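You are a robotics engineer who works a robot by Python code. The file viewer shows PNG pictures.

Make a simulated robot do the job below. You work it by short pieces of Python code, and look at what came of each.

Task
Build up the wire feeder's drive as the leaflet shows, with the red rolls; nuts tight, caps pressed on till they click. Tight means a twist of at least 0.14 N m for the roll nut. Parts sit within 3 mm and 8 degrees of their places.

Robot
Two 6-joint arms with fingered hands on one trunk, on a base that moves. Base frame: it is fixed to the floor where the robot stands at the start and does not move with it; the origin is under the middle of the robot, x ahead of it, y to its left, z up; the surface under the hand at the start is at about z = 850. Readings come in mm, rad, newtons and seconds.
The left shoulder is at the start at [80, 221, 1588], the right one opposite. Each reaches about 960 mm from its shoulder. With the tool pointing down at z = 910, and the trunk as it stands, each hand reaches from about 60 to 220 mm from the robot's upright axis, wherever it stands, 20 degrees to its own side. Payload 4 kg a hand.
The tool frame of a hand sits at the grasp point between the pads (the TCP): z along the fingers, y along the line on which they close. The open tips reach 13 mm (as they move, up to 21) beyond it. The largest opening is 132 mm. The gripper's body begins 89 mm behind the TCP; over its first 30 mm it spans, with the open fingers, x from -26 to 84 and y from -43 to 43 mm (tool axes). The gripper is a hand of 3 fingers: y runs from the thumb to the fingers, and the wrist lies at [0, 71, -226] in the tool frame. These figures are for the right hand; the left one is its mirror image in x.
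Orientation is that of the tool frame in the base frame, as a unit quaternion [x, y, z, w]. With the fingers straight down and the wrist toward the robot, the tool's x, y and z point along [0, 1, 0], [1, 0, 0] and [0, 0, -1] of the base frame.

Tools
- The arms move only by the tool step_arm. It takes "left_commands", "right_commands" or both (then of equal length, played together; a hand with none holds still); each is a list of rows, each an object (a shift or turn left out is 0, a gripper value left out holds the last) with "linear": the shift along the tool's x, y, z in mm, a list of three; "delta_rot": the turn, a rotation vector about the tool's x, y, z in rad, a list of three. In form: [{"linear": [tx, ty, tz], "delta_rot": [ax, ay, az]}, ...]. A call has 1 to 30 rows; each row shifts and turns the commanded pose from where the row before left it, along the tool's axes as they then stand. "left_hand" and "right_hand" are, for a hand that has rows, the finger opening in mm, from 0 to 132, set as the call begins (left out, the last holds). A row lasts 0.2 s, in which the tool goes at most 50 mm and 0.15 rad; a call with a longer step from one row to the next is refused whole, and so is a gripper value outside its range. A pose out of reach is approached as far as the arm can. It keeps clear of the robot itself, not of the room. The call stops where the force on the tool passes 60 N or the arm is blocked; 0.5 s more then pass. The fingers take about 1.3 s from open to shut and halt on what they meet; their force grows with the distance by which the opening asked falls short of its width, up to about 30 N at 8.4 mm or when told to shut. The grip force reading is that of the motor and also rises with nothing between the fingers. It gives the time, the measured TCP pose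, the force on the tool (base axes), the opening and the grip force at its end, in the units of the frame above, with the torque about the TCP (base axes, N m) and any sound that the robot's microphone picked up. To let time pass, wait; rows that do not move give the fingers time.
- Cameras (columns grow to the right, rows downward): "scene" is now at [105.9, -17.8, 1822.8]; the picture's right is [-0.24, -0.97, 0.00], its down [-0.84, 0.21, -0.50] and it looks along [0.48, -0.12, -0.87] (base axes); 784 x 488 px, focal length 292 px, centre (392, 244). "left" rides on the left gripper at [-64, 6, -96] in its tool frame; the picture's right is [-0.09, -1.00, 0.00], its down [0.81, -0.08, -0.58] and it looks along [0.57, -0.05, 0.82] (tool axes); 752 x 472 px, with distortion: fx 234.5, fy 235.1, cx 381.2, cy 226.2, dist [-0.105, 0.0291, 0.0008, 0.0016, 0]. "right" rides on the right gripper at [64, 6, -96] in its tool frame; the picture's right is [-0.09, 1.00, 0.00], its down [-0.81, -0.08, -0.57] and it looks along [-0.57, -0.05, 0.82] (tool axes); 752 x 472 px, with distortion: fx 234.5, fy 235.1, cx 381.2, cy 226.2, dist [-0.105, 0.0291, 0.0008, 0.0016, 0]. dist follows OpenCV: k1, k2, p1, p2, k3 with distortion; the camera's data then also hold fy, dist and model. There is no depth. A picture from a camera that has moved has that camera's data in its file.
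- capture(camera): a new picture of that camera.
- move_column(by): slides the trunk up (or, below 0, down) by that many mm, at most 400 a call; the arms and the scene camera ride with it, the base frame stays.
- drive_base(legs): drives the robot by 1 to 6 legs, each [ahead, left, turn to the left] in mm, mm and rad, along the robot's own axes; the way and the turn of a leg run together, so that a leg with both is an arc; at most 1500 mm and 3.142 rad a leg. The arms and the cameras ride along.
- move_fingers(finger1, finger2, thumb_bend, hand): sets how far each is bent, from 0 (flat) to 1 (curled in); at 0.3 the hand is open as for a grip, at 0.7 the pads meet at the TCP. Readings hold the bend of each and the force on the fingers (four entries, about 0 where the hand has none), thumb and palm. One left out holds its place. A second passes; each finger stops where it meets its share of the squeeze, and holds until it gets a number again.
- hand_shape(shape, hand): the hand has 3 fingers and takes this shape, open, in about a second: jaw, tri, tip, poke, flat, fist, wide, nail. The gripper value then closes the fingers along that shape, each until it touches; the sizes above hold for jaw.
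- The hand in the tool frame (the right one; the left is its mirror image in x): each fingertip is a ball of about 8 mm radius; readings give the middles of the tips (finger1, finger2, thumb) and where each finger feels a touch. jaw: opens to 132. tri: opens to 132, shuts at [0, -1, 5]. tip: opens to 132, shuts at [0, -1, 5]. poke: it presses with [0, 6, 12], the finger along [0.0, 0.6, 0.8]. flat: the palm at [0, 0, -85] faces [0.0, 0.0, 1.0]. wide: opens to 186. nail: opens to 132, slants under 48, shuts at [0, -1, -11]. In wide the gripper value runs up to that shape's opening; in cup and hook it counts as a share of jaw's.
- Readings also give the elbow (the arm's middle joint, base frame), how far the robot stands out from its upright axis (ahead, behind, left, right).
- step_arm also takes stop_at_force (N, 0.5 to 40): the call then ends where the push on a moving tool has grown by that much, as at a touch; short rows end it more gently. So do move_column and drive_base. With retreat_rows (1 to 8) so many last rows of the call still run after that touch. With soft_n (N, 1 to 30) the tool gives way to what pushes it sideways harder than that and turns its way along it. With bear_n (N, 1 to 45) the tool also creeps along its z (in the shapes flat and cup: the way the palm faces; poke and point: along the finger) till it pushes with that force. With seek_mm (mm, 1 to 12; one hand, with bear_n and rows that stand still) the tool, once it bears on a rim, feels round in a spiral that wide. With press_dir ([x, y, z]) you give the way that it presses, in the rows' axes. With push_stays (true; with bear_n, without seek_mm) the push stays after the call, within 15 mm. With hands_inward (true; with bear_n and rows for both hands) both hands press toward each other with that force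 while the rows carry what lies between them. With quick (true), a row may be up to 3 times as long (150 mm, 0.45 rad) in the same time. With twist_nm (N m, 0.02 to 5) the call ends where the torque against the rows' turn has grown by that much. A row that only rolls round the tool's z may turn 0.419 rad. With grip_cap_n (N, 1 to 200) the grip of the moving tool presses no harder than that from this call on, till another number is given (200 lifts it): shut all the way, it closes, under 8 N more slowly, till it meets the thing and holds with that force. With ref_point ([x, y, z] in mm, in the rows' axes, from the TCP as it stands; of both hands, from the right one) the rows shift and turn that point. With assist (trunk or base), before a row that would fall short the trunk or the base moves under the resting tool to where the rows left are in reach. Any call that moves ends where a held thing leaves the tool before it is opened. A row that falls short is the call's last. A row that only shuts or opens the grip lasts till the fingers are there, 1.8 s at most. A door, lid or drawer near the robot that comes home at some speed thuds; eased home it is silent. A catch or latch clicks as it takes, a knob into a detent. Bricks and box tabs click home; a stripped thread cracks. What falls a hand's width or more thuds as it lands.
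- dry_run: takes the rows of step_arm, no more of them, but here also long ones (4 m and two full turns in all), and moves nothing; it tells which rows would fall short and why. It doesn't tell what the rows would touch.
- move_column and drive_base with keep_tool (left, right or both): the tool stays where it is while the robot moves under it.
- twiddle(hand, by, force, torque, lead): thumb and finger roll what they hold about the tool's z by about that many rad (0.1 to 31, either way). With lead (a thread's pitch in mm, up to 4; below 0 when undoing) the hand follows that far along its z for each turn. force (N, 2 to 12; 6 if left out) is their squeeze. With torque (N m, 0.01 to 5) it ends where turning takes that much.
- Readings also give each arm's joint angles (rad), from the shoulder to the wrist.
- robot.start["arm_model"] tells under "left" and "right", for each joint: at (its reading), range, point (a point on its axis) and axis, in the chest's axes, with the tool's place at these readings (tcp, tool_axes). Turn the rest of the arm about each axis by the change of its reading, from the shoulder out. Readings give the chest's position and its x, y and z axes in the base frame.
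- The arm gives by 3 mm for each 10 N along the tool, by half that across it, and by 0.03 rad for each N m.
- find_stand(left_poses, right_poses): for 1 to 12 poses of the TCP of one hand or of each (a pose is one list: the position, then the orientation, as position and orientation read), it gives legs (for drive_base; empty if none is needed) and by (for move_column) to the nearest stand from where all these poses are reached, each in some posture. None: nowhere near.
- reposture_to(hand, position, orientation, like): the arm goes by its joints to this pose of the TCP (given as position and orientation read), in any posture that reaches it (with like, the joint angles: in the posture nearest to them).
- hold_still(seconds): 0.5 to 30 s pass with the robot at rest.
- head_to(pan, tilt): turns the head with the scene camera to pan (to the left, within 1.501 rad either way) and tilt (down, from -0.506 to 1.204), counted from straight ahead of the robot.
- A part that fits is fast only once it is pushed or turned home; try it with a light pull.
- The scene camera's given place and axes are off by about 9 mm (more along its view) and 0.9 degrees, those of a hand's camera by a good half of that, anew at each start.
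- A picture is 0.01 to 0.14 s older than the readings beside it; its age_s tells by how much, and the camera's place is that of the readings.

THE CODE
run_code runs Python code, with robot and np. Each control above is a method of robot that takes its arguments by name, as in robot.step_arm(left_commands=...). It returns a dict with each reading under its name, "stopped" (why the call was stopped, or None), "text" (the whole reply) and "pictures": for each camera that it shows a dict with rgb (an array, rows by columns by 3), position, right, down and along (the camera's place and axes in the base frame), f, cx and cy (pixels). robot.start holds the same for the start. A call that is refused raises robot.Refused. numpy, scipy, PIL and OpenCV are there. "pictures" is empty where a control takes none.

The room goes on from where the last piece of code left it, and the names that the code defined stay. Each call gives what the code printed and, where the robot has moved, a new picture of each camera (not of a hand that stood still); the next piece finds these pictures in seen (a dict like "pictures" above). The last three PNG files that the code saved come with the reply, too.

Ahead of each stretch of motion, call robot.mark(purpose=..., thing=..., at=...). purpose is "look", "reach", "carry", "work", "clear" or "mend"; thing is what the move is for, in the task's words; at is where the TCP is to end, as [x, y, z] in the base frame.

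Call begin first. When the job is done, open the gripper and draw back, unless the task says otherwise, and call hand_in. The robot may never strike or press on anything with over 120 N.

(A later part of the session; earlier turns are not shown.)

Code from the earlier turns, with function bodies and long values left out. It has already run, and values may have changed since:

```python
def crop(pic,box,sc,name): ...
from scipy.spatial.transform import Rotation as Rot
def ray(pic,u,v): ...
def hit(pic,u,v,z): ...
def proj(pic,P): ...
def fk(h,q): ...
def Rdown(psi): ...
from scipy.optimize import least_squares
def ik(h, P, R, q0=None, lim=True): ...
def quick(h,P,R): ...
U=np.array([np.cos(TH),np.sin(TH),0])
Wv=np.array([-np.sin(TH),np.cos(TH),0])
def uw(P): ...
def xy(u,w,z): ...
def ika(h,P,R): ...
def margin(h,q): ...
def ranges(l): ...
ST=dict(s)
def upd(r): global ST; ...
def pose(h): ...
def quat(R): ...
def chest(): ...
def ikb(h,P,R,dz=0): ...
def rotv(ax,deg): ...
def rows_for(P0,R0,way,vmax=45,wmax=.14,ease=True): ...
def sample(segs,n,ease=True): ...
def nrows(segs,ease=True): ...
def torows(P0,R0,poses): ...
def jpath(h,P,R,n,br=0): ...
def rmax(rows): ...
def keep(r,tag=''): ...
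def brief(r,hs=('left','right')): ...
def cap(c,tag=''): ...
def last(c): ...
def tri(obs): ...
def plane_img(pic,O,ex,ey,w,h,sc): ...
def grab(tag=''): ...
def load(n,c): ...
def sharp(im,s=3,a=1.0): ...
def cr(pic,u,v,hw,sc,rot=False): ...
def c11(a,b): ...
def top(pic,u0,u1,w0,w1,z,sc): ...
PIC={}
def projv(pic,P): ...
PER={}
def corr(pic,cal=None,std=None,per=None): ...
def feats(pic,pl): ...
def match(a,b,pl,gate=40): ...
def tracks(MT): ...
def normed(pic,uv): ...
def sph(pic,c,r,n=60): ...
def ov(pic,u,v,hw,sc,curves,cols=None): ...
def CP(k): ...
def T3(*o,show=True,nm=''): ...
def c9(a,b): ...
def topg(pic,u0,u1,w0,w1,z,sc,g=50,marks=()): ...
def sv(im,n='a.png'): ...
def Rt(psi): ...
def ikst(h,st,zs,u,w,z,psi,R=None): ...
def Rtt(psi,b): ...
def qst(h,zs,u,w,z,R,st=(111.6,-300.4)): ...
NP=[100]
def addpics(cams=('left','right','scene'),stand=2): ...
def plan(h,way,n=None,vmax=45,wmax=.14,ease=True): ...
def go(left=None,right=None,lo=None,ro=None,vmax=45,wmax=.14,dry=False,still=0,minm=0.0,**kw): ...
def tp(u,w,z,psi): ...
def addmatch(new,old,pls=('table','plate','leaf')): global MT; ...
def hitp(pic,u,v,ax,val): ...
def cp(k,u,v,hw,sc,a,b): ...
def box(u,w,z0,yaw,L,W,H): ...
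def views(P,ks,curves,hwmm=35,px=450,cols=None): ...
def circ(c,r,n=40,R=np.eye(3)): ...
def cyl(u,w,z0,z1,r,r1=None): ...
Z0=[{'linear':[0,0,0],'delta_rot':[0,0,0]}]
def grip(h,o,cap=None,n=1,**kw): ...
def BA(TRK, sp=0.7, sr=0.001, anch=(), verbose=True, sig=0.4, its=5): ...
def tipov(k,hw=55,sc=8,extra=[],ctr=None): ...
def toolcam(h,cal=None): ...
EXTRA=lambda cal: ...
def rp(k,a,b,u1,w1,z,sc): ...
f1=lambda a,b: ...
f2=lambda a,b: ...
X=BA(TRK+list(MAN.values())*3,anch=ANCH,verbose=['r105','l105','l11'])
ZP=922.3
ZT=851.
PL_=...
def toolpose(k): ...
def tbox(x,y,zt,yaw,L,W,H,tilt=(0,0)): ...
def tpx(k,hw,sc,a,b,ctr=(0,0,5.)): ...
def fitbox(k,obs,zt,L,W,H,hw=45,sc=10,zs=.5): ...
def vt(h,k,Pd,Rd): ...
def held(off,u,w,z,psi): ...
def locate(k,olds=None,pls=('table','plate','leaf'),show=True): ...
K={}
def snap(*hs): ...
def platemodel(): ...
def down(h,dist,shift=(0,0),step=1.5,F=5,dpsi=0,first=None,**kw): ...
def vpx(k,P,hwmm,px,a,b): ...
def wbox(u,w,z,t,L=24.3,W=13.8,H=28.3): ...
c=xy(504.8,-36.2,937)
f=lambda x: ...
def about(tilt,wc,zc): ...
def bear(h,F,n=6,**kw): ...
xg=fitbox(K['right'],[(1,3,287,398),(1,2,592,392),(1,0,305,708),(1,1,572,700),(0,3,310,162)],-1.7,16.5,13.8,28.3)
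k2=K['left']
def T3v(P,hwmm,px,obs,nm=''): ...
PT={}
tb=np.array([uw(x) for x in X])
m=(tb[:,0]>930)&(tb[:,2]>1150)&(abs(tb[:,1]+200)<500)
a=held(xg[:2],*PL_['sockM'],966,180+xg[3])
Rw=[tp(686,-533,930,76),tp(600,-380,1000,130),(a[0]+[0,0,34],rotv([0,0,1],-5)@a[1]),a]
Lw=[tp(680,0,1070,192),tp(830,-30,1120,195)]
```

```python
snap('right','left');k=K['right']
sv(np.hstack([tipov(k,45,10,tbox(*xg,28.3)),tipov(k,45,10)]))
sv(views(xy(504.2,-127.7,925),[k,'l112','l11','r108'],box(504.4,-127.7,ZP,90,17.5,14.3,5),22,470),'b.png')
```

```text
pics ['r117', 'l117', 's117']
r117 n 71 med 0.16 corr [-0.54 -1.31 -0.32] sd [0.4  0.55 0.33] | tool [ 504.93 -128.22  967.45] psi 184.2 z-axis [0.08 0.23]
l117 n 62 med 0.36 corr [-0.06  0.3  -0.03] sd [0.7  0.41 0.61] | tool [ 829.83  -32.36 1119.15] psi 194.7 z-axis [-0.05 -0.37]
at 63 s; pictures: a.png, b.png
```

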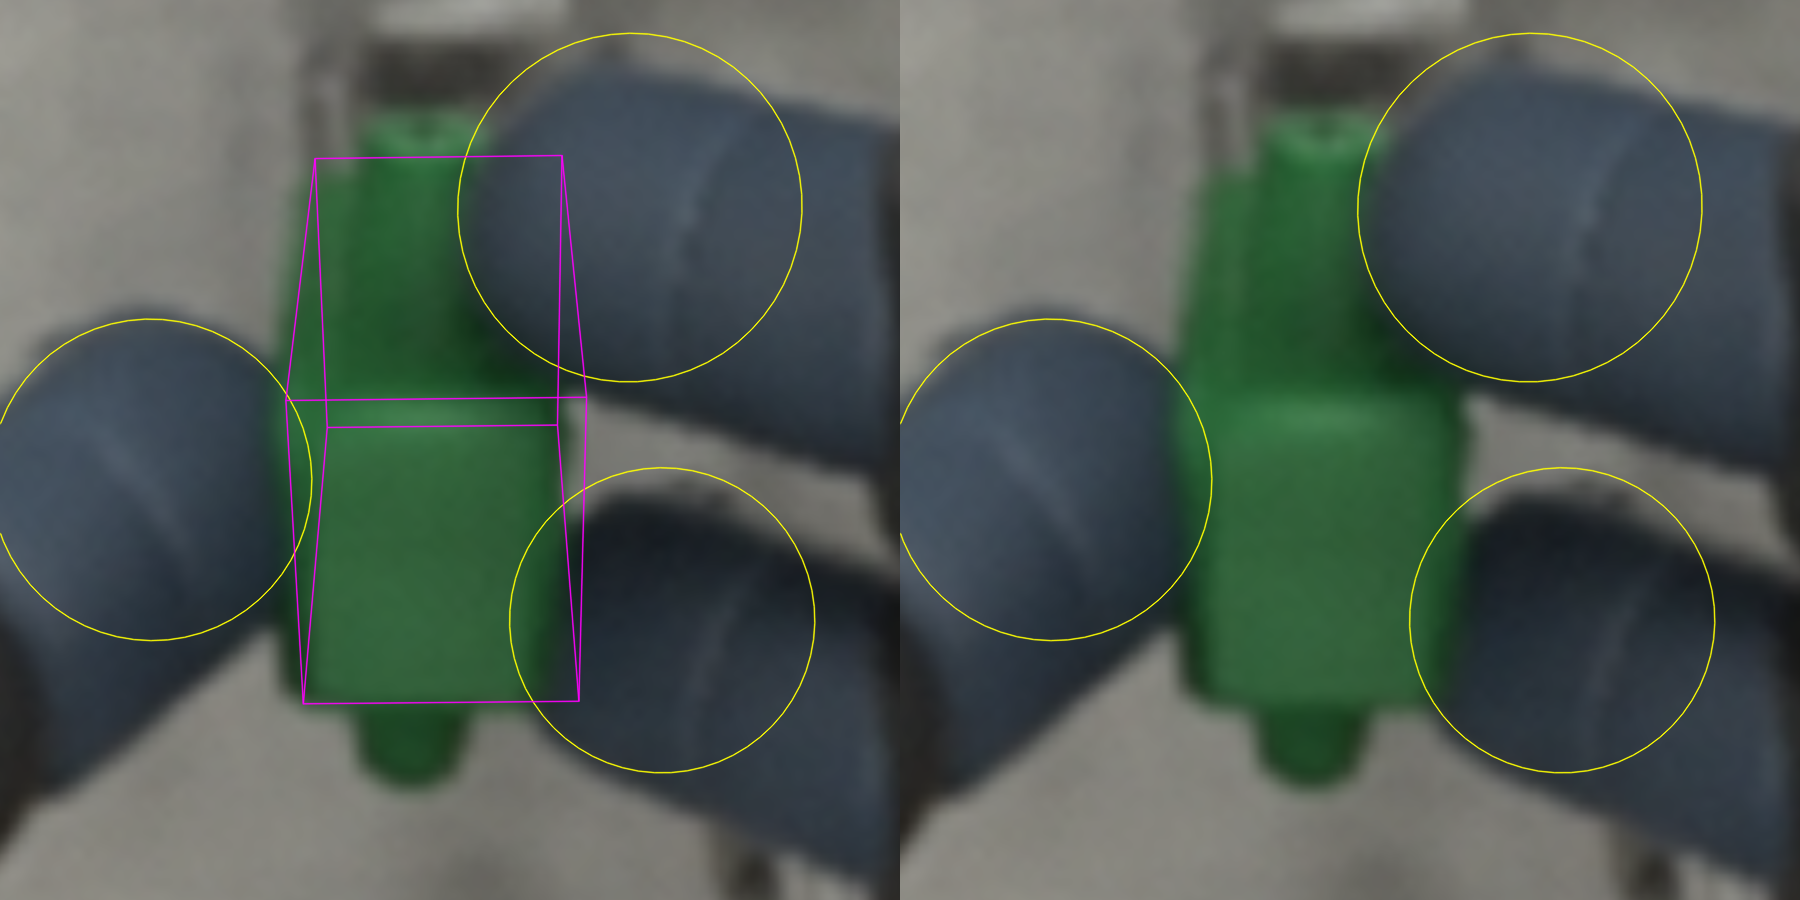

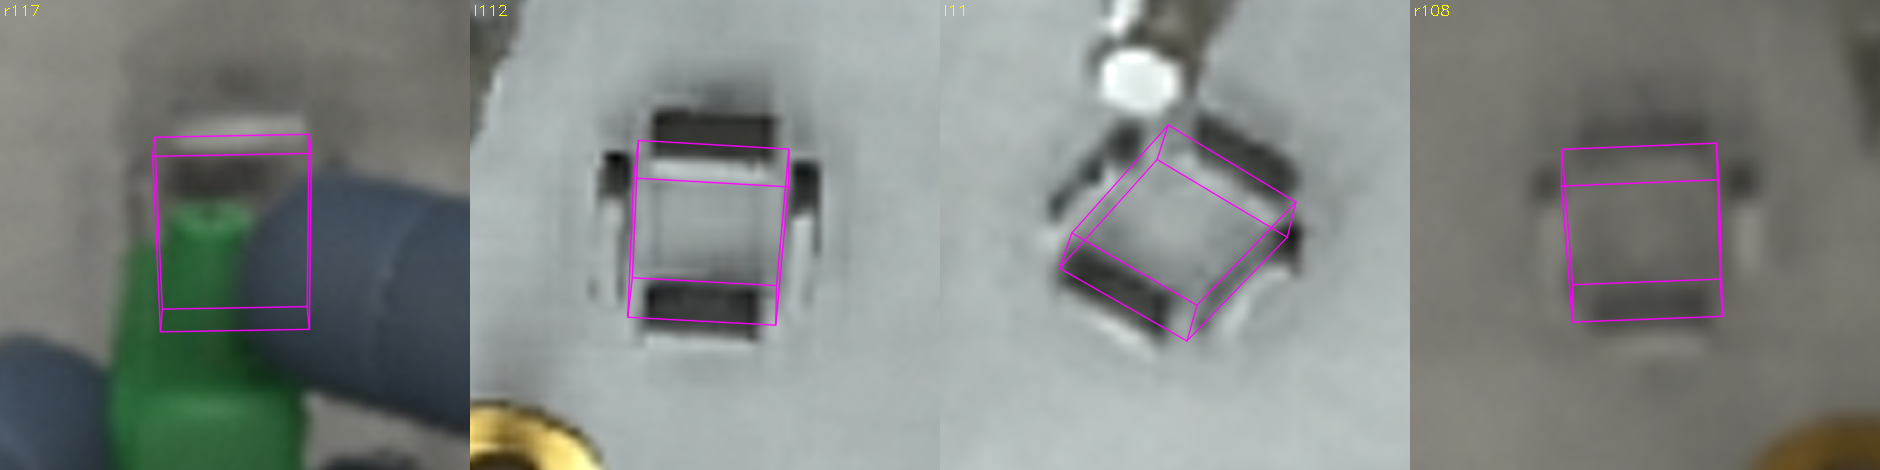

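```python
xg=fitbox(k,[(1,3,273,400),(1,2,577,405),(1,0,283,708),(1,1,553,712),(0,3,303,172)],-1.7,17,13.8,28.3)
P,R=toolpose(k);print(uw(P+R@[xg[0],xg[1],xg[2]+28.3]))
sv(ov(CP(k),380,160,150,5,platemodel()+[circ(xy(*PL_[n],ZP+.5),11.5) for n in('shR','shP')],[(255,0,255)]*99))
```

```text
x y zt yaw L W [-2.39 -1.62 -1.66  6.26 17.2  13.85] res [ 0.01  0.5  -0.39  0.41 -0.11 -0.04  0.39 -0.06  0.14 -0.95  0.08  0.2   0.05]
[ 506.41 -125.61  940.82]
at 63 s; pictures: a.png
```

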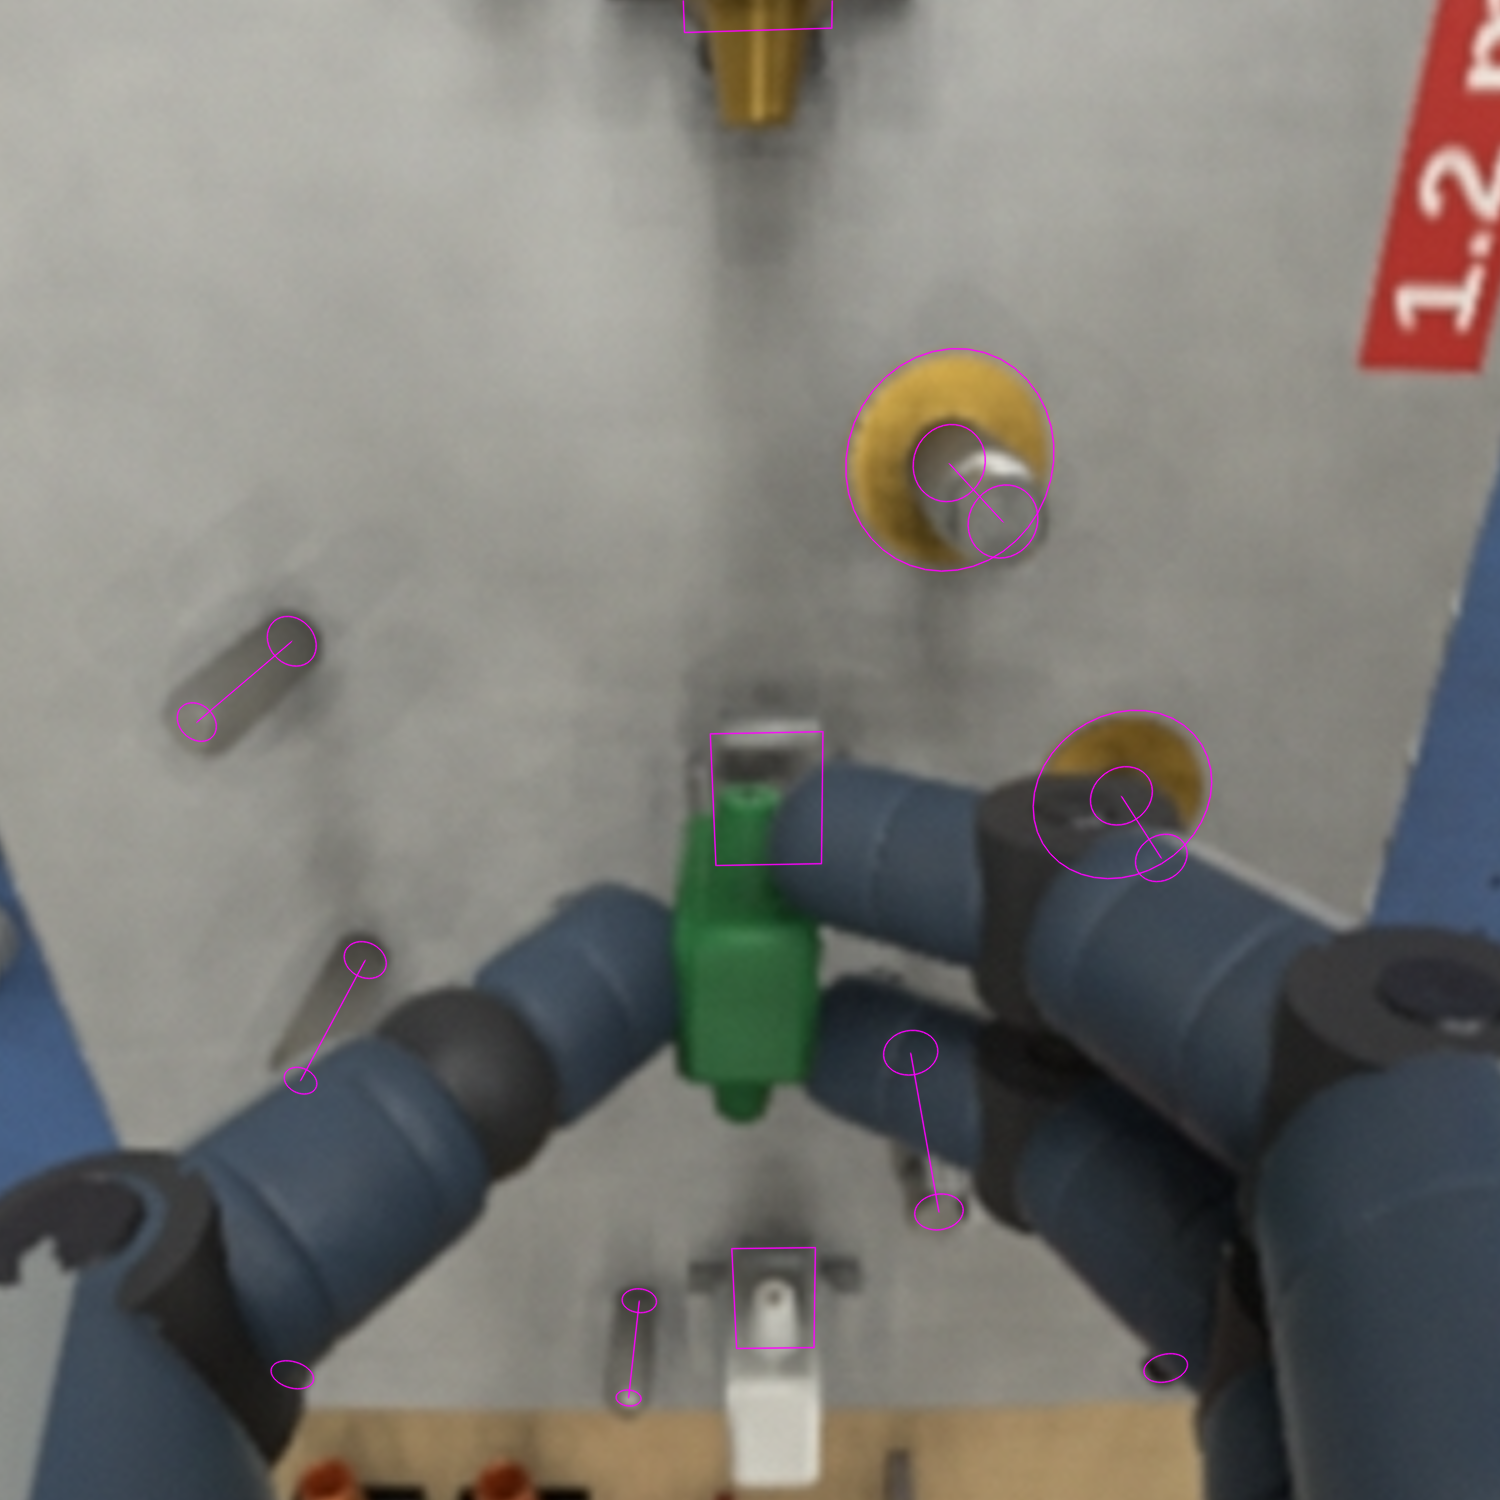

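```python
a=vt('right',k,*held(xg[:2],504.2,-127.7,958,180+xg[3]))
r=go(right=[a],vmax=5)
```

```text
stopped: None | t 63.9 | chest [76.9, -157.7, 1498.8]
right [518.9 -15.  956.2] uw [ 502.68 -129.59  956.2 ] psi -160.9 tilt 0.4 F [-0.2, -0.2, -0.7] T [0.0, 0.0, -0.02] open 10.3 grip 10.7
  > right joints allow a turn about the tool's z of: [1.396, -0.349]
at 64 s; pictures: scene, right
```

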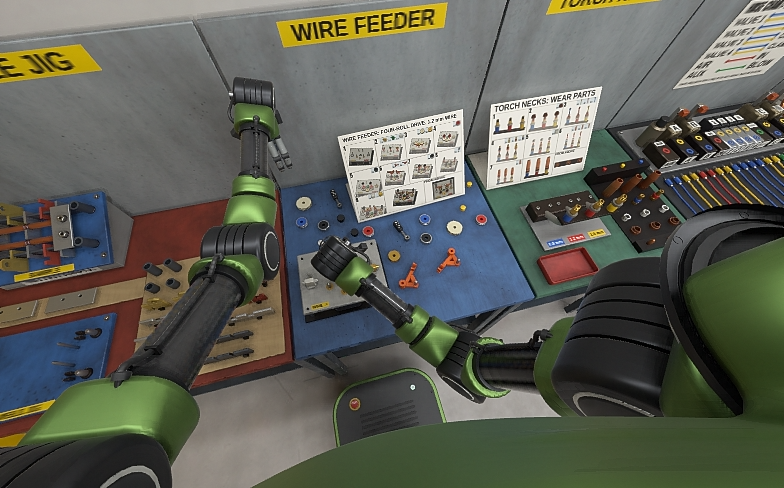

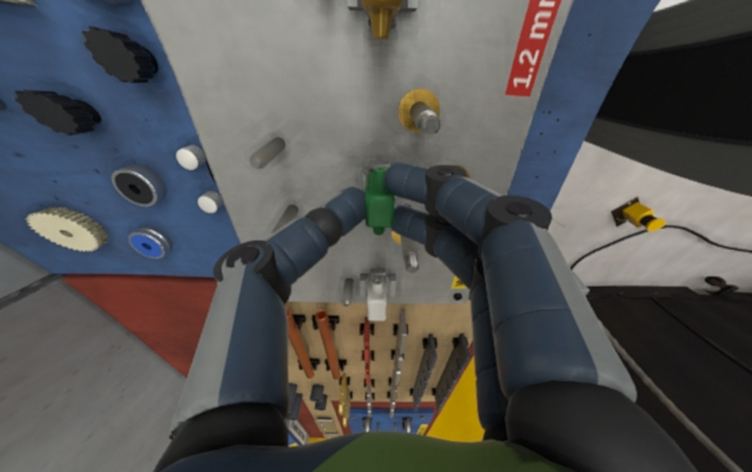

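```python
snap('right');k=K['right'];P,R=toolpose(k);print(uw(P+R@[xg[0],xg[1],xg[2]+28.3]))
sv(np.hstack([tipov(k,45,10,tbox(*xg,28.3)),views(xy(504.2,-127.7,925),[k],box(504.2,-127.7,ZP,90,17.5,14.5,6.5),22,900)]))
```

```text
pics ['r118', 's118']
r118 n 136 med 0.12 corr [-0.27 -0.84  0.07] sd [0.13 0.12 0.25] | tool [ 502.05 -129.82  957.87] psi 186.3 z-axis [-0.16 -0.37]
[ 503.32 -127.44  931.21]
at 64 s; pictures: a.png
```

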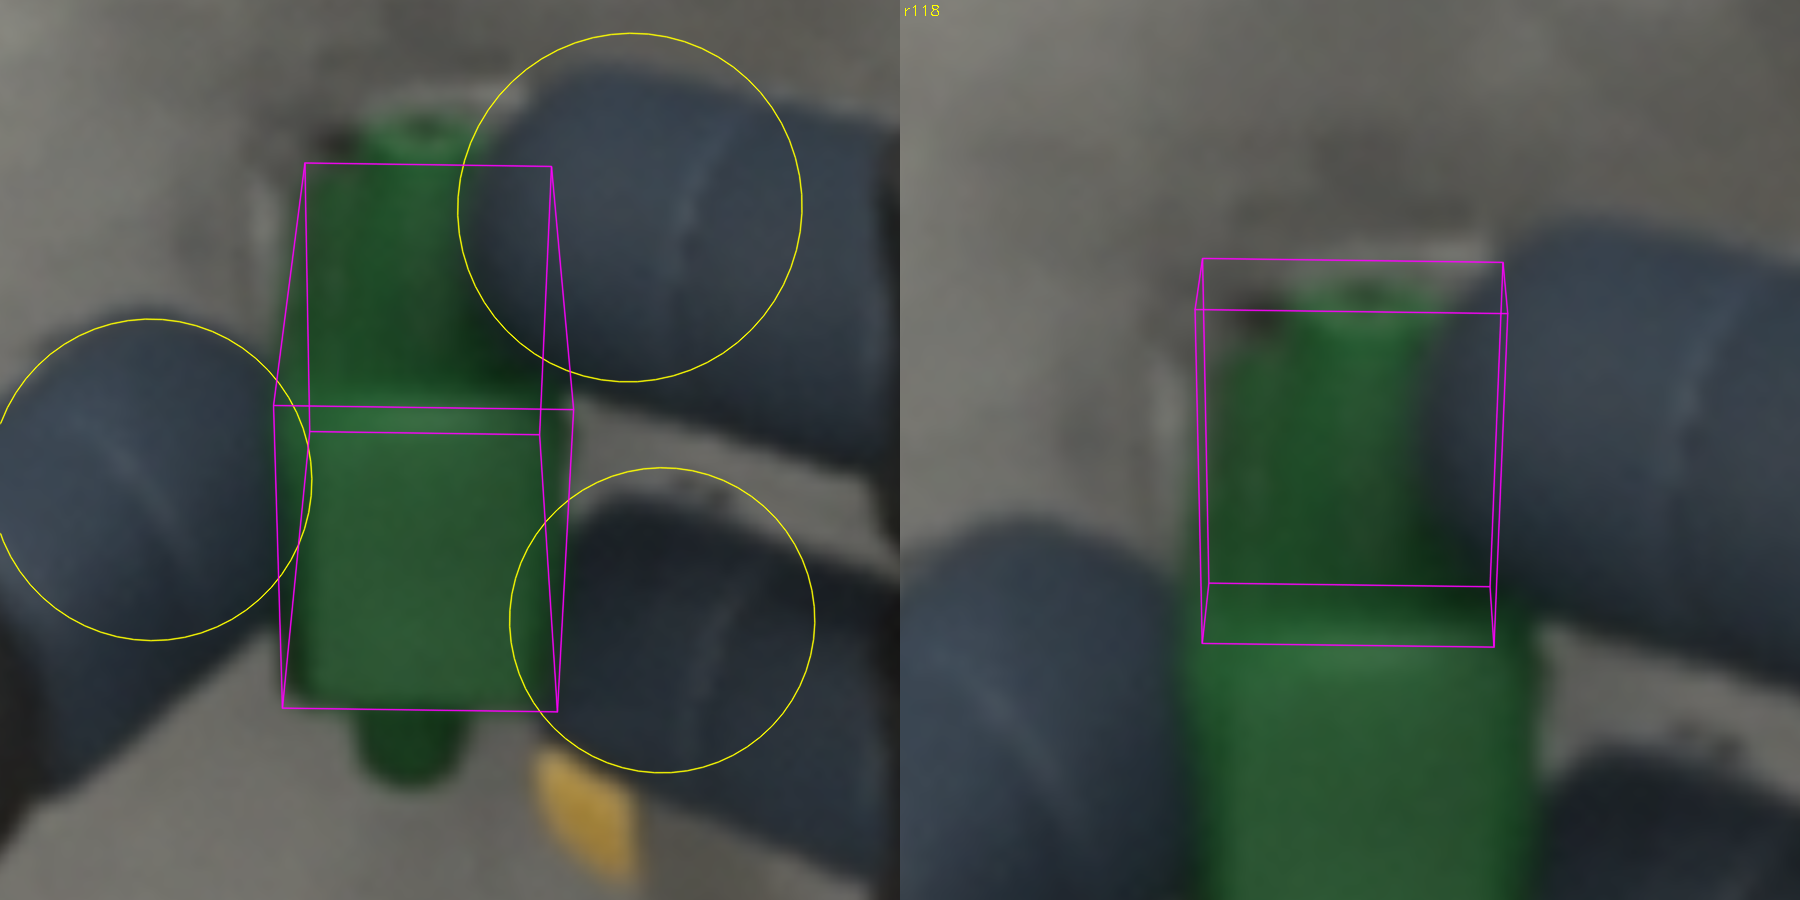

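```python
def sink(h,shift,F=4,n=6,first=0,**kw):
    P,R=pose(h);rows=torows(P,R,[(P+xy(shift[0],shift[1],-first),R)])+Z0*n
    r=keep(robot.step_arm(**{h+'_commands':rows},bear_n=F,**kw));brief(r,(h,));print('  sank',P[2]-pose(h)[0][2],'ff',r[h+'_finger forces']);return r
r=down('right',10.5,(0.8,-0.6),first=0.8,F=4)
```

```text
stopped: stopped in row 5 (right hand): the force on the tool changed by as much as was asked; the commanded pose now lies on the row's line, as far along as the tool got | t 65.4 | chest [77.3, -157.6, 1498.8]
right [520.  -16.9 954.1] uw [ 503.33 -131.69  954.1 ] psi -160.9 tilt 0.4 F [-1.3, 0.2, 0.2] T [0.02, 0.04, -0.05] open 10.8 grip 13.0
  > right joints allow a turn about the tool's z of: [1.396, -0.349]
  > stopped in row 5 (right hand): the force on the tool changed by as much as was asked; the commanded pose now lies on the row's line, as far along as the tool got
  sank 2.1000000000000227 tips [[12.3, 9.5, 4.6], [-11.9, 11.0, 4.9], [0.4, -13.8, 2.4]] ff [5.7, 6.7, 0.0, 0.0, 11.9, 0.0]
at 65 s; pictures: scene
```

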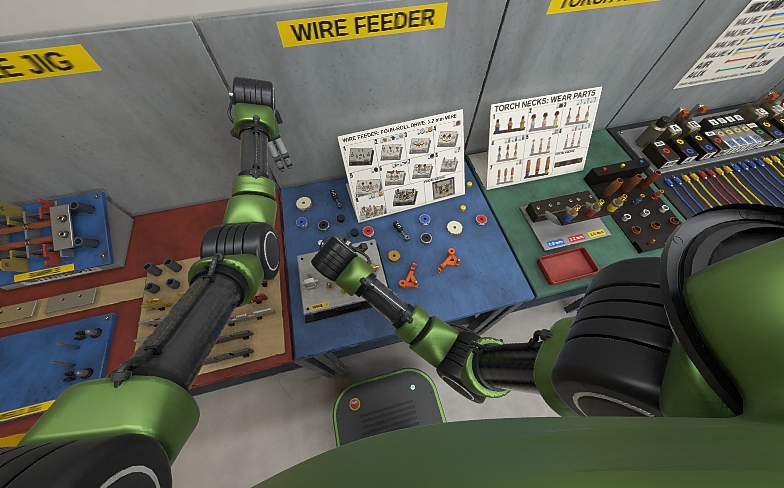

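```python
def snap(*hs):
    for h in hs:
        pc=robot.capture(camera=h)['pictures'][h]
        old=[k for k in PIC if PIC[k]['cam']==h][-1]
        if np.allclose(PIC[old]['position'],pc['position']) and np.allclose(PIC[old]['tips'] if 'tips' in PIC[old] else 0,ST[h+'_fingertips']) and old in PER: K[h]=old;continue
        d=dict(pc);d['cam']=h;d['stand']=STAND[0];d['P'],d['R']=pose(h);d['tips']=np.array(ST[h+'_fingertips'])
        k=f'{h[0]}{NP[0]}';PIC[k]=d;K[h]=k;locate(k)
    NP[0]+=1
STAND=[2]
snap('right');k=K['right'];P,R=toolpose(k);print(uw(P+R@[xg[0],xg[1],xg[2]+28.3]))
sv(np.hstack([tipov(k,45,10,tbox(*xg,28.3)),views(xy(504.2,-127.7,925),[k],box(504.2,-127.7,ZP,90,17.5,14.5,6.5),22,900)]))
```

```text
r119 n 185 med 0.11 corr [-0.09 -0.93 -0.35] sd [0.09 0.07 0.14] | tool [ 503.05 -130.52  955.08] psi 186.3 z-axis [-0.17 -0.23]
[ 504.32 -128.07  928.43]
at 65 s; pictures: a.png
```

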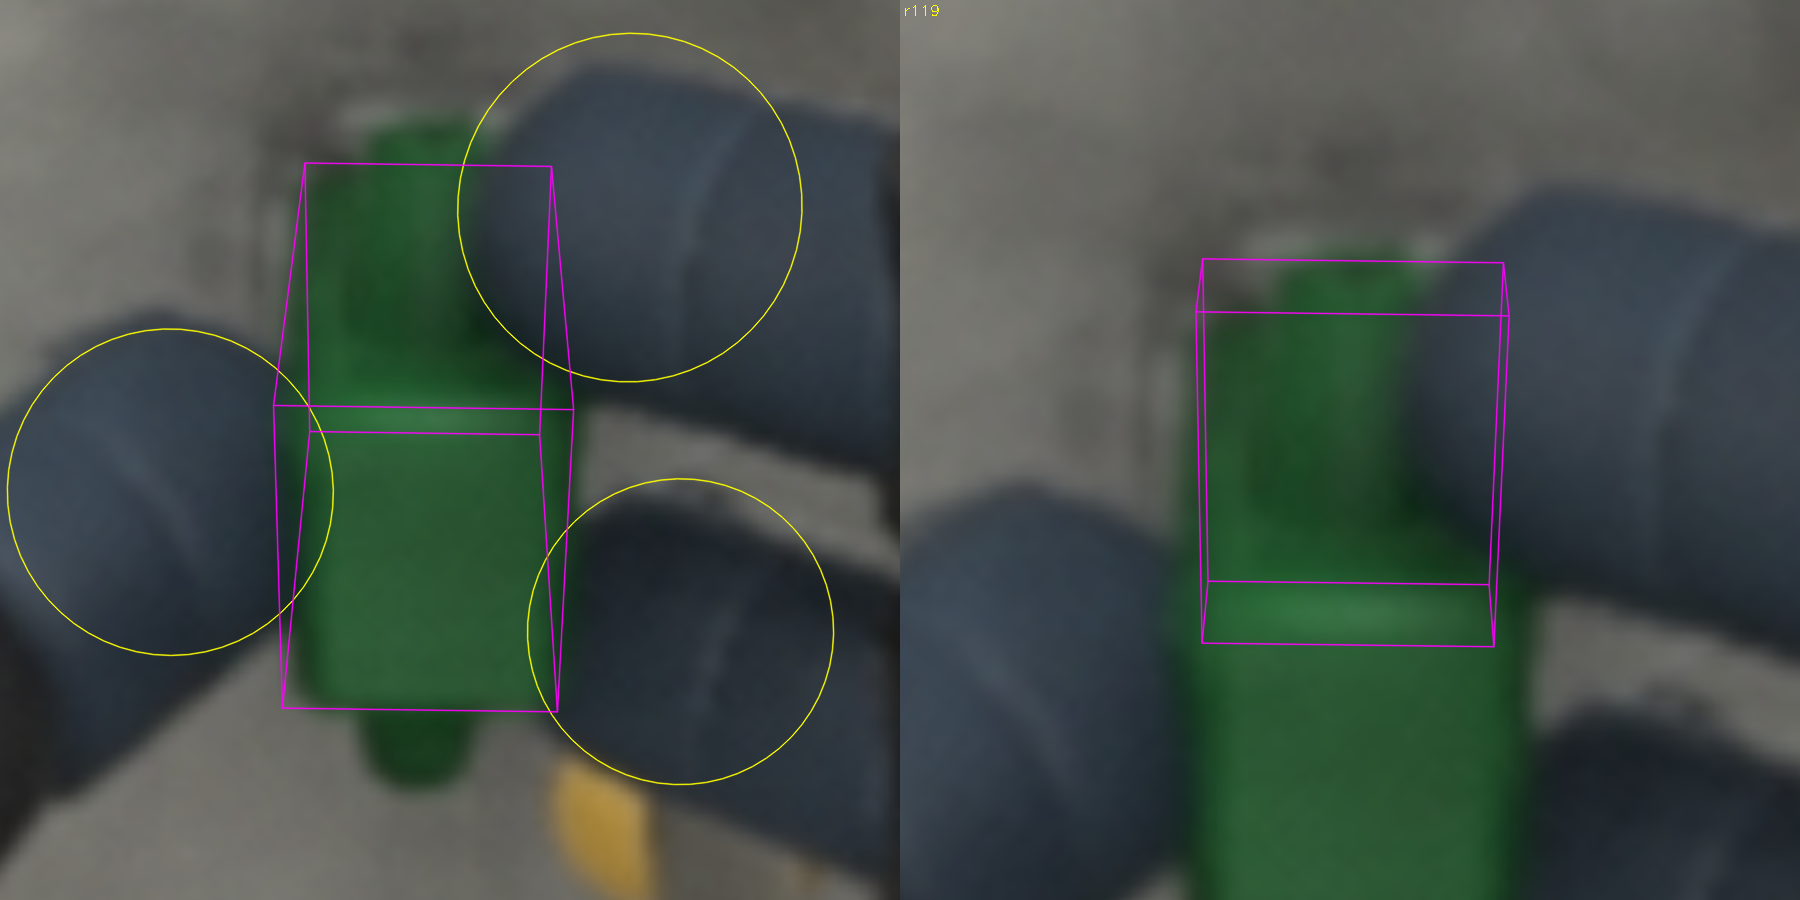

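```python
P,R=pose('right');r=go(right=[(P-0.7*U+[0,0,.5],R)])
r=bear('right',5,n=4,seek_mm=2)
```

```text
stopped: None | t 65.7 | chest [76.7, -157.7, 1498.8]
right [519.5 -17.1 954.3] uw [ 502.8  -131.77  954.3 ] psi -160.9 tilt 0.4 F [-0.1, 0.3, 0.6] T [0.01, 0.0, 0.04] open 10.4 grip 10.5
  > right joints allow a turn about the tool's z of: [1.396, -0.349]
stopped: None | t 82.6 | chest [76.8, -157.7, 1498.9]
right [520.3 -17.4 954.2] uw [ 503.52 -132.24  954.2 ] psi -160.9 tilt 0.3 F [0.5, 0.0, 1.0] T [0.0, 0.0, 0.02] open 9.9 grip 10.6
  > right joints allow a turn about the tool's z of: [1.396, -0.349]
  > the right tool went since the first touch: [1.0, -0.9, 0.4]
  sank 0.09999999999990905 ff [4.3, 6.0, 0.0, 0.0, 9.1, 0.0]
at 83 s; pictures: scene
```

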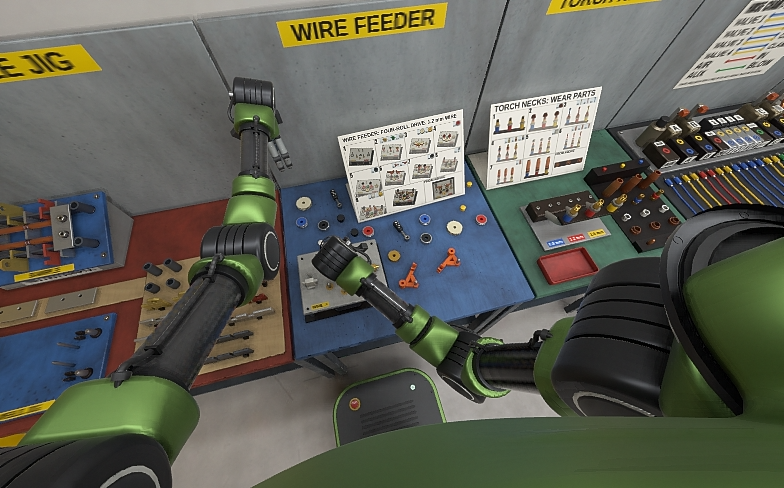

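```python
snap('right','left');k=K['right'];P,R=toolpose(k);print(uw(P+R@[xg[0],xg[1],xg[2]+28.3]))
def gam(im,g=.6): return (255*(im/255.)**g).astype('u1')
sv(gam(np.hstack([tipov(k,45,10,tbox(*xg,28.3)),views(xy(504.2,-127.7,925),[k],[],22,900)])))
pl=robot.capture(camera='left')['pictures']['left'];PIC['ltmp']=dict(pl,cam='left',stand=2);PER['ltmp']=PER[K['left']]
sv(np.hstack([views(xy(504.2,-127.7,935),['ltmp'],[],40,900),views(xy(504.2,-127.7,925),['l112'],[],18,900)]),'b.png')
del PER['ltmp'],PIC['ltmp']
```

```text
r120 n 235 med 0.3 corr [-0.37 -0.41 -0.35] sd [0. 0. 0.] | tool [ 503.1  -130.56  955.05] psi 186.4 z-axis [-0.05 -0.26]
l120 n 182 med 0.24 corr [ 0.1   0.26 -0.04] sd [0.02 0.04 0.02] | tool [ 829.9   -32.4  1119.13] psi 194.8 z-axis [-0.07 -0.37]
[ 504.42 -128.13  928.4 ]
at 83 s; pictures: a.png, b.png
```

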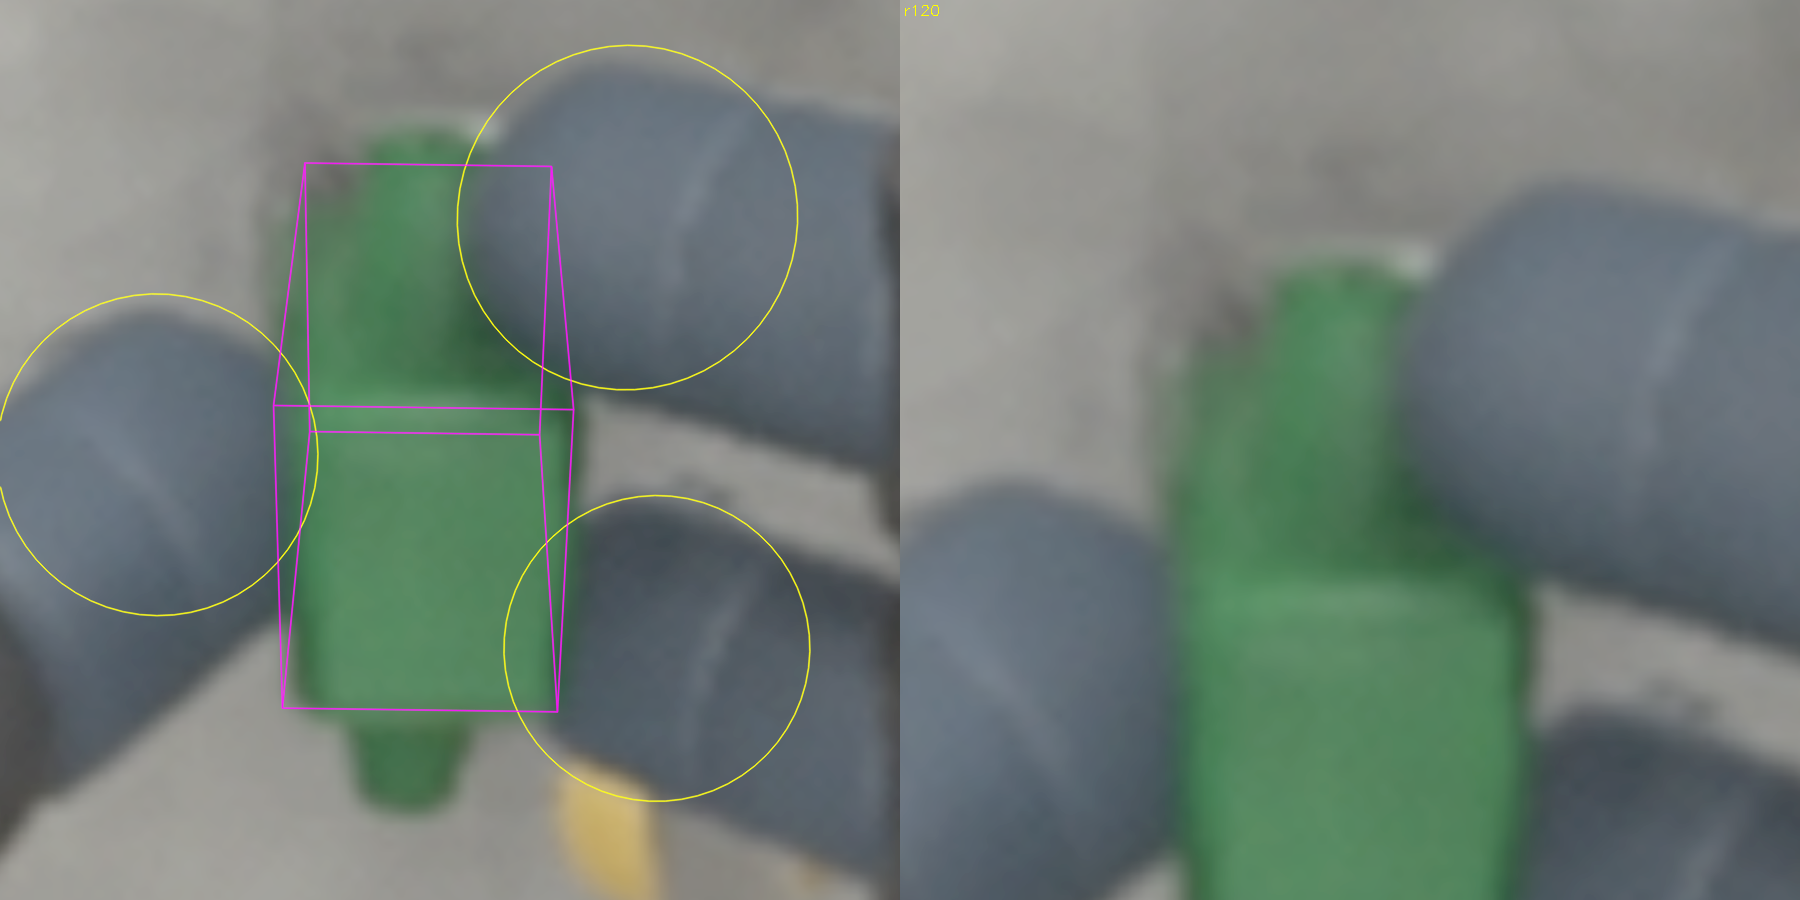

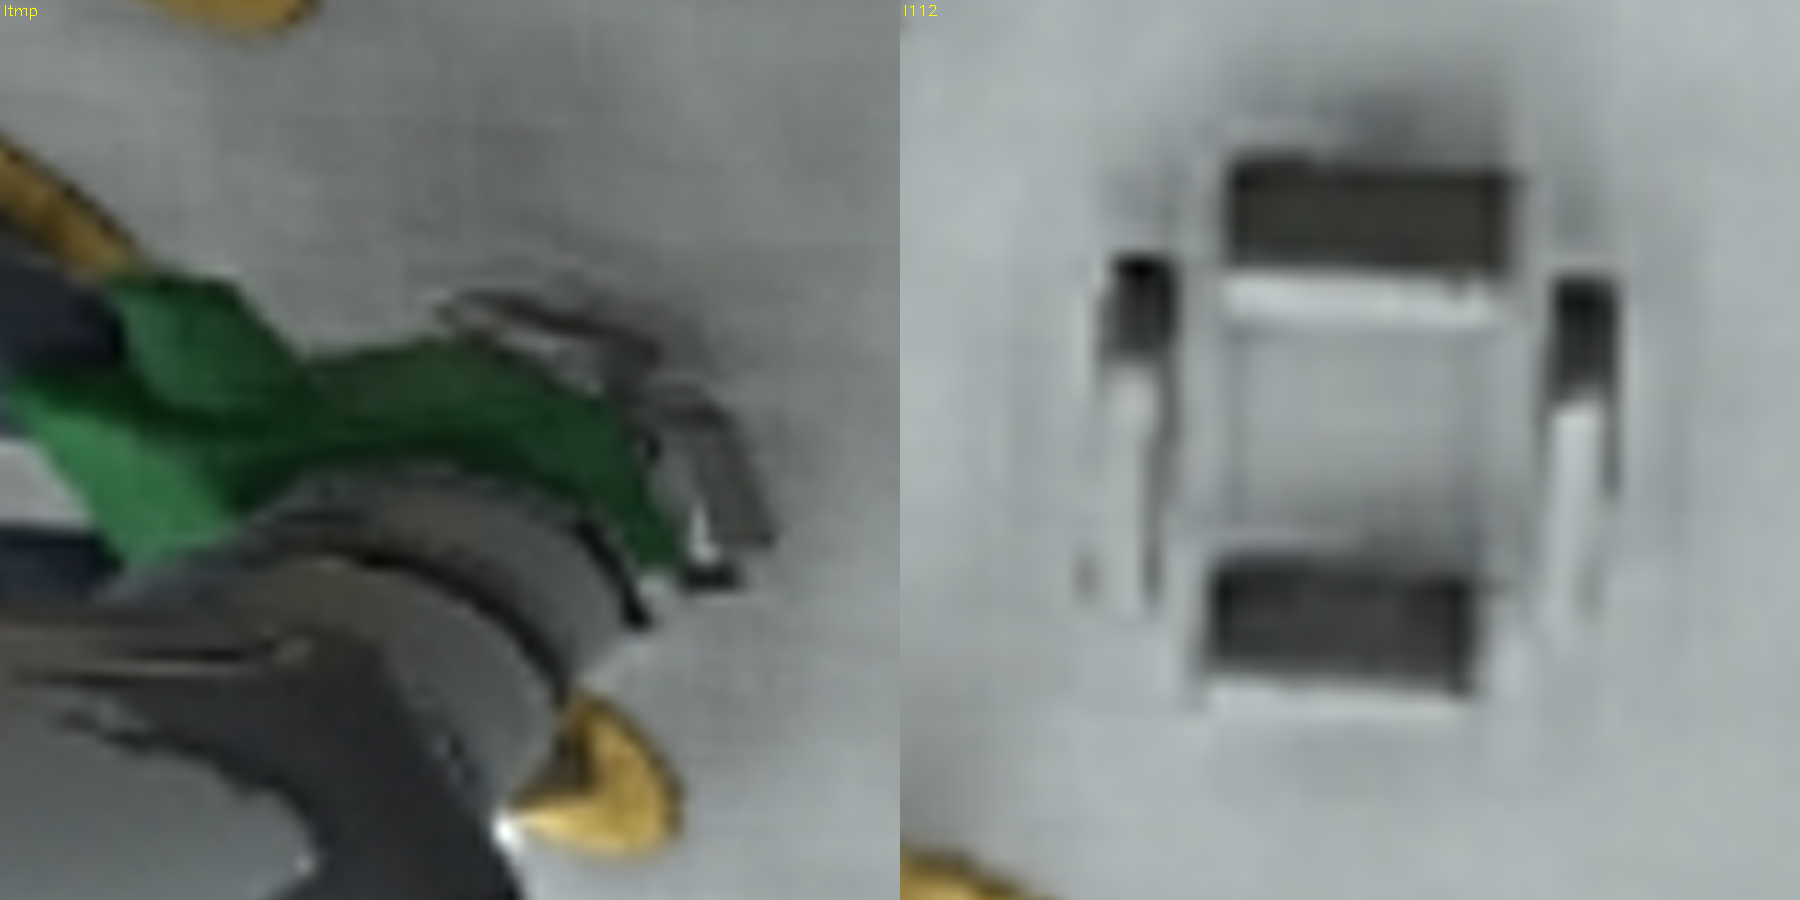

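```python
import inspect
_loc=locate
def locate(k,olds=None,**kw):
    p=PIC[k];c=[o for o in PER if o!=k and o in PIC and PIC[o]['cam']!='scene' and np.linalg.norm(PIC[o]['position']-p['position'])>18]
    c.sort(key=lambda o:np.linalg.norm(PIC[o]['position']-p['position'])+150*np.linalg.norm(PIC[o]['along']-p['along']))
    sel=[]
    for o in c:
        if all(np.linalg.norm(PIC[o]['position']-PIC[q]['position'])>12 for q in sel): sel.append(o)
    olds=[o for o in dict.fromkeys(sel[:8]+['l9','r7','r100','l11','r105','r108','l111']) if o in c]
    PER.pop(k,None);return _loc(k,olds,**kw)
locate('r120');locate('l120');locate('r119')
cs=xy(504.2,-127.7,925)
def hv(k,P,hwmm,px,a,b,z): return uw(hit(CP(k),*vpx(k,P,hwmm,px,a%px,b%px),z))
for nm,a,b,z in[('near wall outer base',1370,163,ZP),('near top outer',1370,275,ZP+6),('near top inner',1370,322,ZP+6),('far base inner',1345,565,ZP),('far top inner',1345,686,ZP+6),('far top outer',1345,715,ZP+6),
 ('robot side base in',1177,258,ZP),('out',1113,255,ZP),('top in',1163,360,ZP+6),('top in far',1148,600,ZP+6),('pin side base in',1553,278,ZP),('out',1615,280,ZP),('top in',1550,402,ZP+6),('end wall l',1228,160,ZP),('r',1513,172,ZP)]:print(nm,hv('l112',cs,18,900,a,b,z))
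def wbox6(x,L=17,W=13.8,H=28.3):
    R=Rot.from_rotvec(np.radians(x[3]*U+x[4]*Wv+np.array([0,0,x[5]]))).as_matrix();o=[]
    for h in(0,H):o.append([xy(*x[:3])+R@(U*j*W/2+Wv*i*L/2+[0,0,h]) for i,j in[(1,-1),(1,1),(-1,1),(-1,-1),(1,-1)]])
    return o+[[o[0][i],o[1][i]] for i in range(4)]
cl=xy(504.2,-127.7,935)
obs=[('r120',1,2,tpx('r120',45,10,272,398)),('r120',1,3,tpx('r120',45,10,587,400)),('r120',1,1,tpx('r120',45,10,292,724)),('r120',1,0,tpx('r120',45,10,560,726)),('r120',0,2,tpx('r120',45,10,282,208)),
 ('l120',0,0,vpx('l120',cl,40,900,462,333)),('l120',0,1,vpx('l120',cl,40,900,612,400)),('l120',0,2,vpx('l120',cl,40,900,692,572)),('l120',1,3,vpx('l120',cl,40,900,128,570))]
f=lambda x:np.concatenate([projv(CP(kk),wbox6(x)[t][i])[0]-p_ for kk,t,i,p_ in obs])
r_=least_squares(f,[504.4,-128,929,0,0,0]);print(r_.x,r_.fun);B_=wbox6(r_.x);print(np.array([uw(x) for x in B_[0][:4]]))
sock=box(504.3,-127.7,ZP,90,17.5,15,6)
sv(gam(np.hstack([views(cl,['l120'],B_+sock,40,900,[(255,0,255)]*6+[(255,255,0)]*6),views(cl,['r120'],B_+sock,25,900,[(255,0,255)]*6+[(255,255,0)]*6)])))
```

```text
r120 n 85 med 0.17 corr [ 0.42 -0.29 -0.56] sd [0.25 0.35 0.23] | tool [ 503.84 -130.62  954.85] psi 186.4 z-axis [-0.09 -0.26]
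l120 n 60 med 0.19 corr [-0.34  0.86  0.67] sd [0.68 0.38 0.58] | tool [ 829.59  -31.72 1119.83] psi 194.8 z-axis [-0.08 -0.37]
r119 n 86 med 0.14 corr [ 0.31 -0.51 -0.47] sd [0.29 0.36 0.28] | tool [ 503.46 -130.33  954.89] psi 186.4 z-axis [-0.14 -0.31]
near wall outer base [ 504.22 -115.1   922.3 ]
near top outer [ 504.53 -115.42  928.3 ]
near top inner [ 504.65 -117.78  928.3 ]
far base inner [ 504.3  -136.83  922.3 ]
far top inner [ 504.64 -137.34  928.3 ]
far top outer [ 504.72 -138.99  928.3 ]
robot side base in [ 496.67 -120.59  922.3 ]
out [ 494.07 -120.64  922.3 ]
top in [ 496.65 -120.34  928.3 ]
top in far [ 496.43 -133.15  928.3 ]
pin side base in [ 511.97 -120.51  922.3 ]
out [ 514.5  -120.44  922.3 ]
top in [ 511.96 -121.38  928.3 ]
end wall l [ 498.54 -115.38  922.3 ]
r [ 509.98 -115.14  922.3 ]
[ 507.79 -126.69  928.6     3.32   -5.71   -0.6 ] [ 0.84  0.61 -0.94 -0.18 -0.82 -0.72 -0.14 -1.81 -2.21 -1.72 -1.61 -0.84 -0.02 -1.13 -0.39 -1.   -1.39 -1.78]
[[ 500.99 -118.12  928.41]
 [ 514.72 -118.3   929.78]
 [ 514.59 -135.27  928.79]
 [ 500.86 -135.09  927.42]]
at 83 s; pictures: a.png
```

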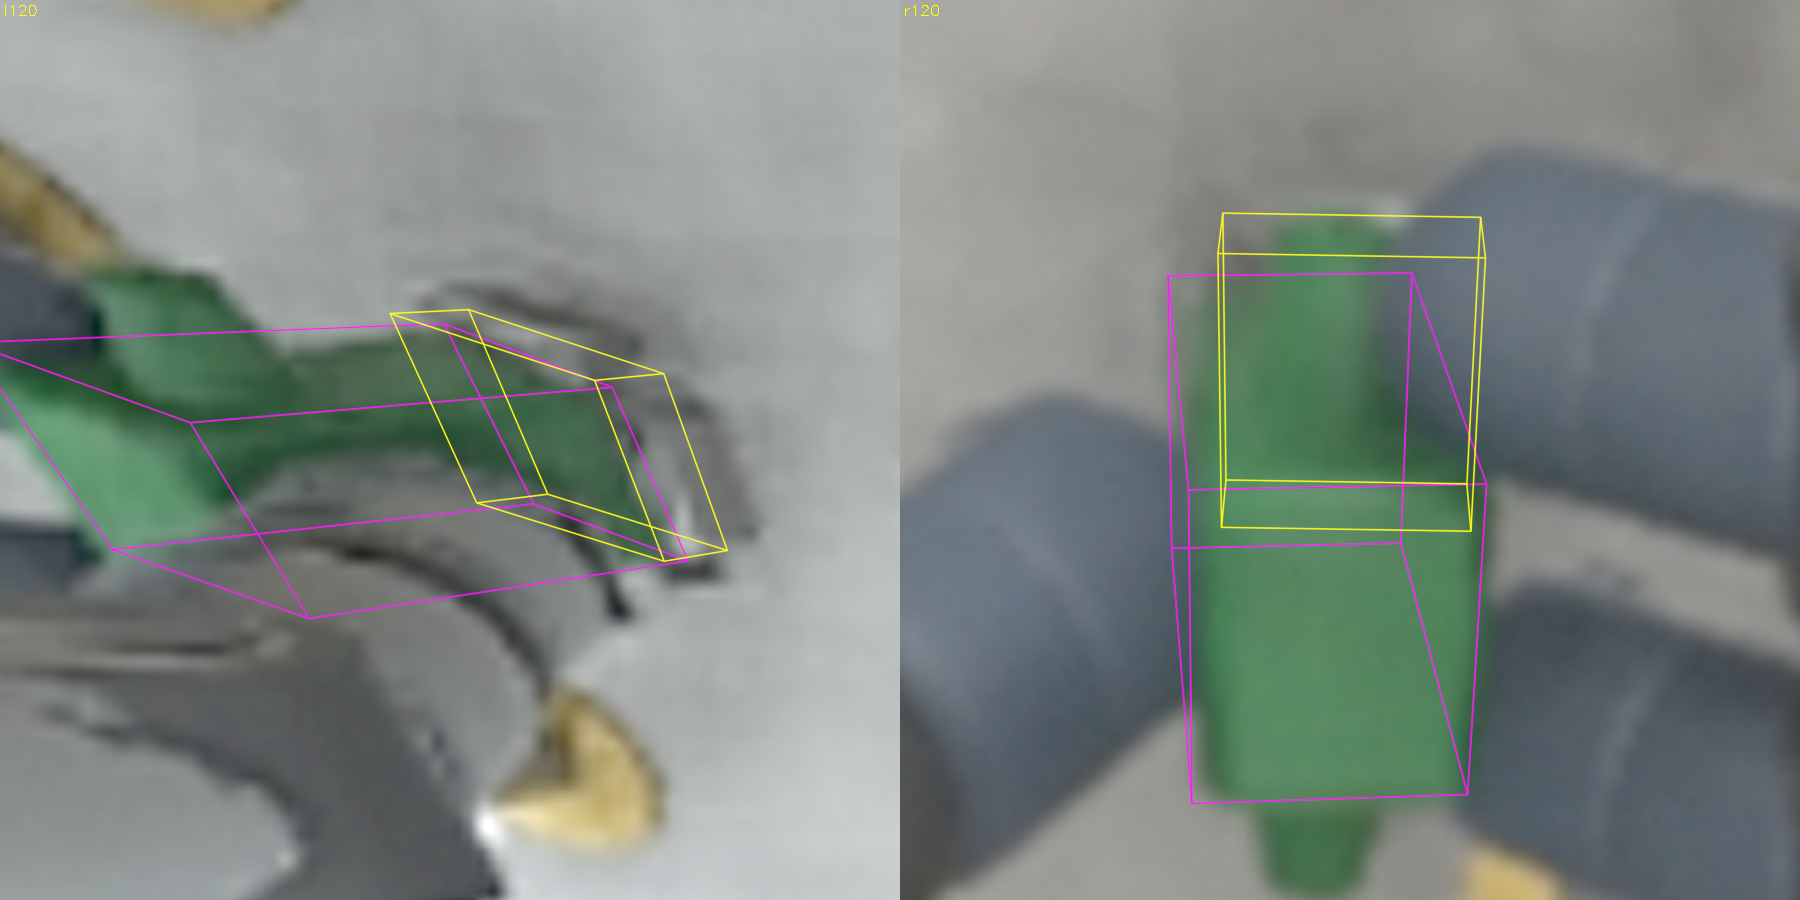

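```python
robot.mark(purpose='mend',thing='green wire guide',at=(pose('right')[0]-[2,0,5]).tolist())
P,R=pose('right');r=go(right=[(P+[0,0,2.2],R),(P+[0,0,2.2]-2*U,R)],vmax=2)
snap('right','left');k=K['right'];kl=K['left']
sv(gam(np.hstack([tipov(k,45,10,tbox(*xg,28.3)),tipov(k,45,10)])))
```

```text
stopped: None | t 83.7 | chest [76.9, -157.7, 1498.8]
right [520.  -16.4 955.1] uw [ 503.44 -131.2   955.1 ] psi -160.9 tilt 0.4 F [0.5, 1.1, -0.6] T [-0.02, 0.0, 0.0] open 9.4 grip 10.5
  > right joints allow a turn about the tool's z of: [1.396, -0.349]
r121 n 79 med 0.12 corr [ 0.58 -0.01  0.5 ] sd [0.26 0.33 0.24] | tool [ 502.62 -130.52  955.28] psi 186.4 z-axis [-0.19 -0.28]
l121 n 57 med 0.31 corr [-0.09  0.51  0.23] sd [0.68 0.38 0.62] | tool [ 829.88  -32.15 1119.41] psi 194.7 z-axis [-0.04 -0.37]
at 84 s; pictures: scene, a.png
```

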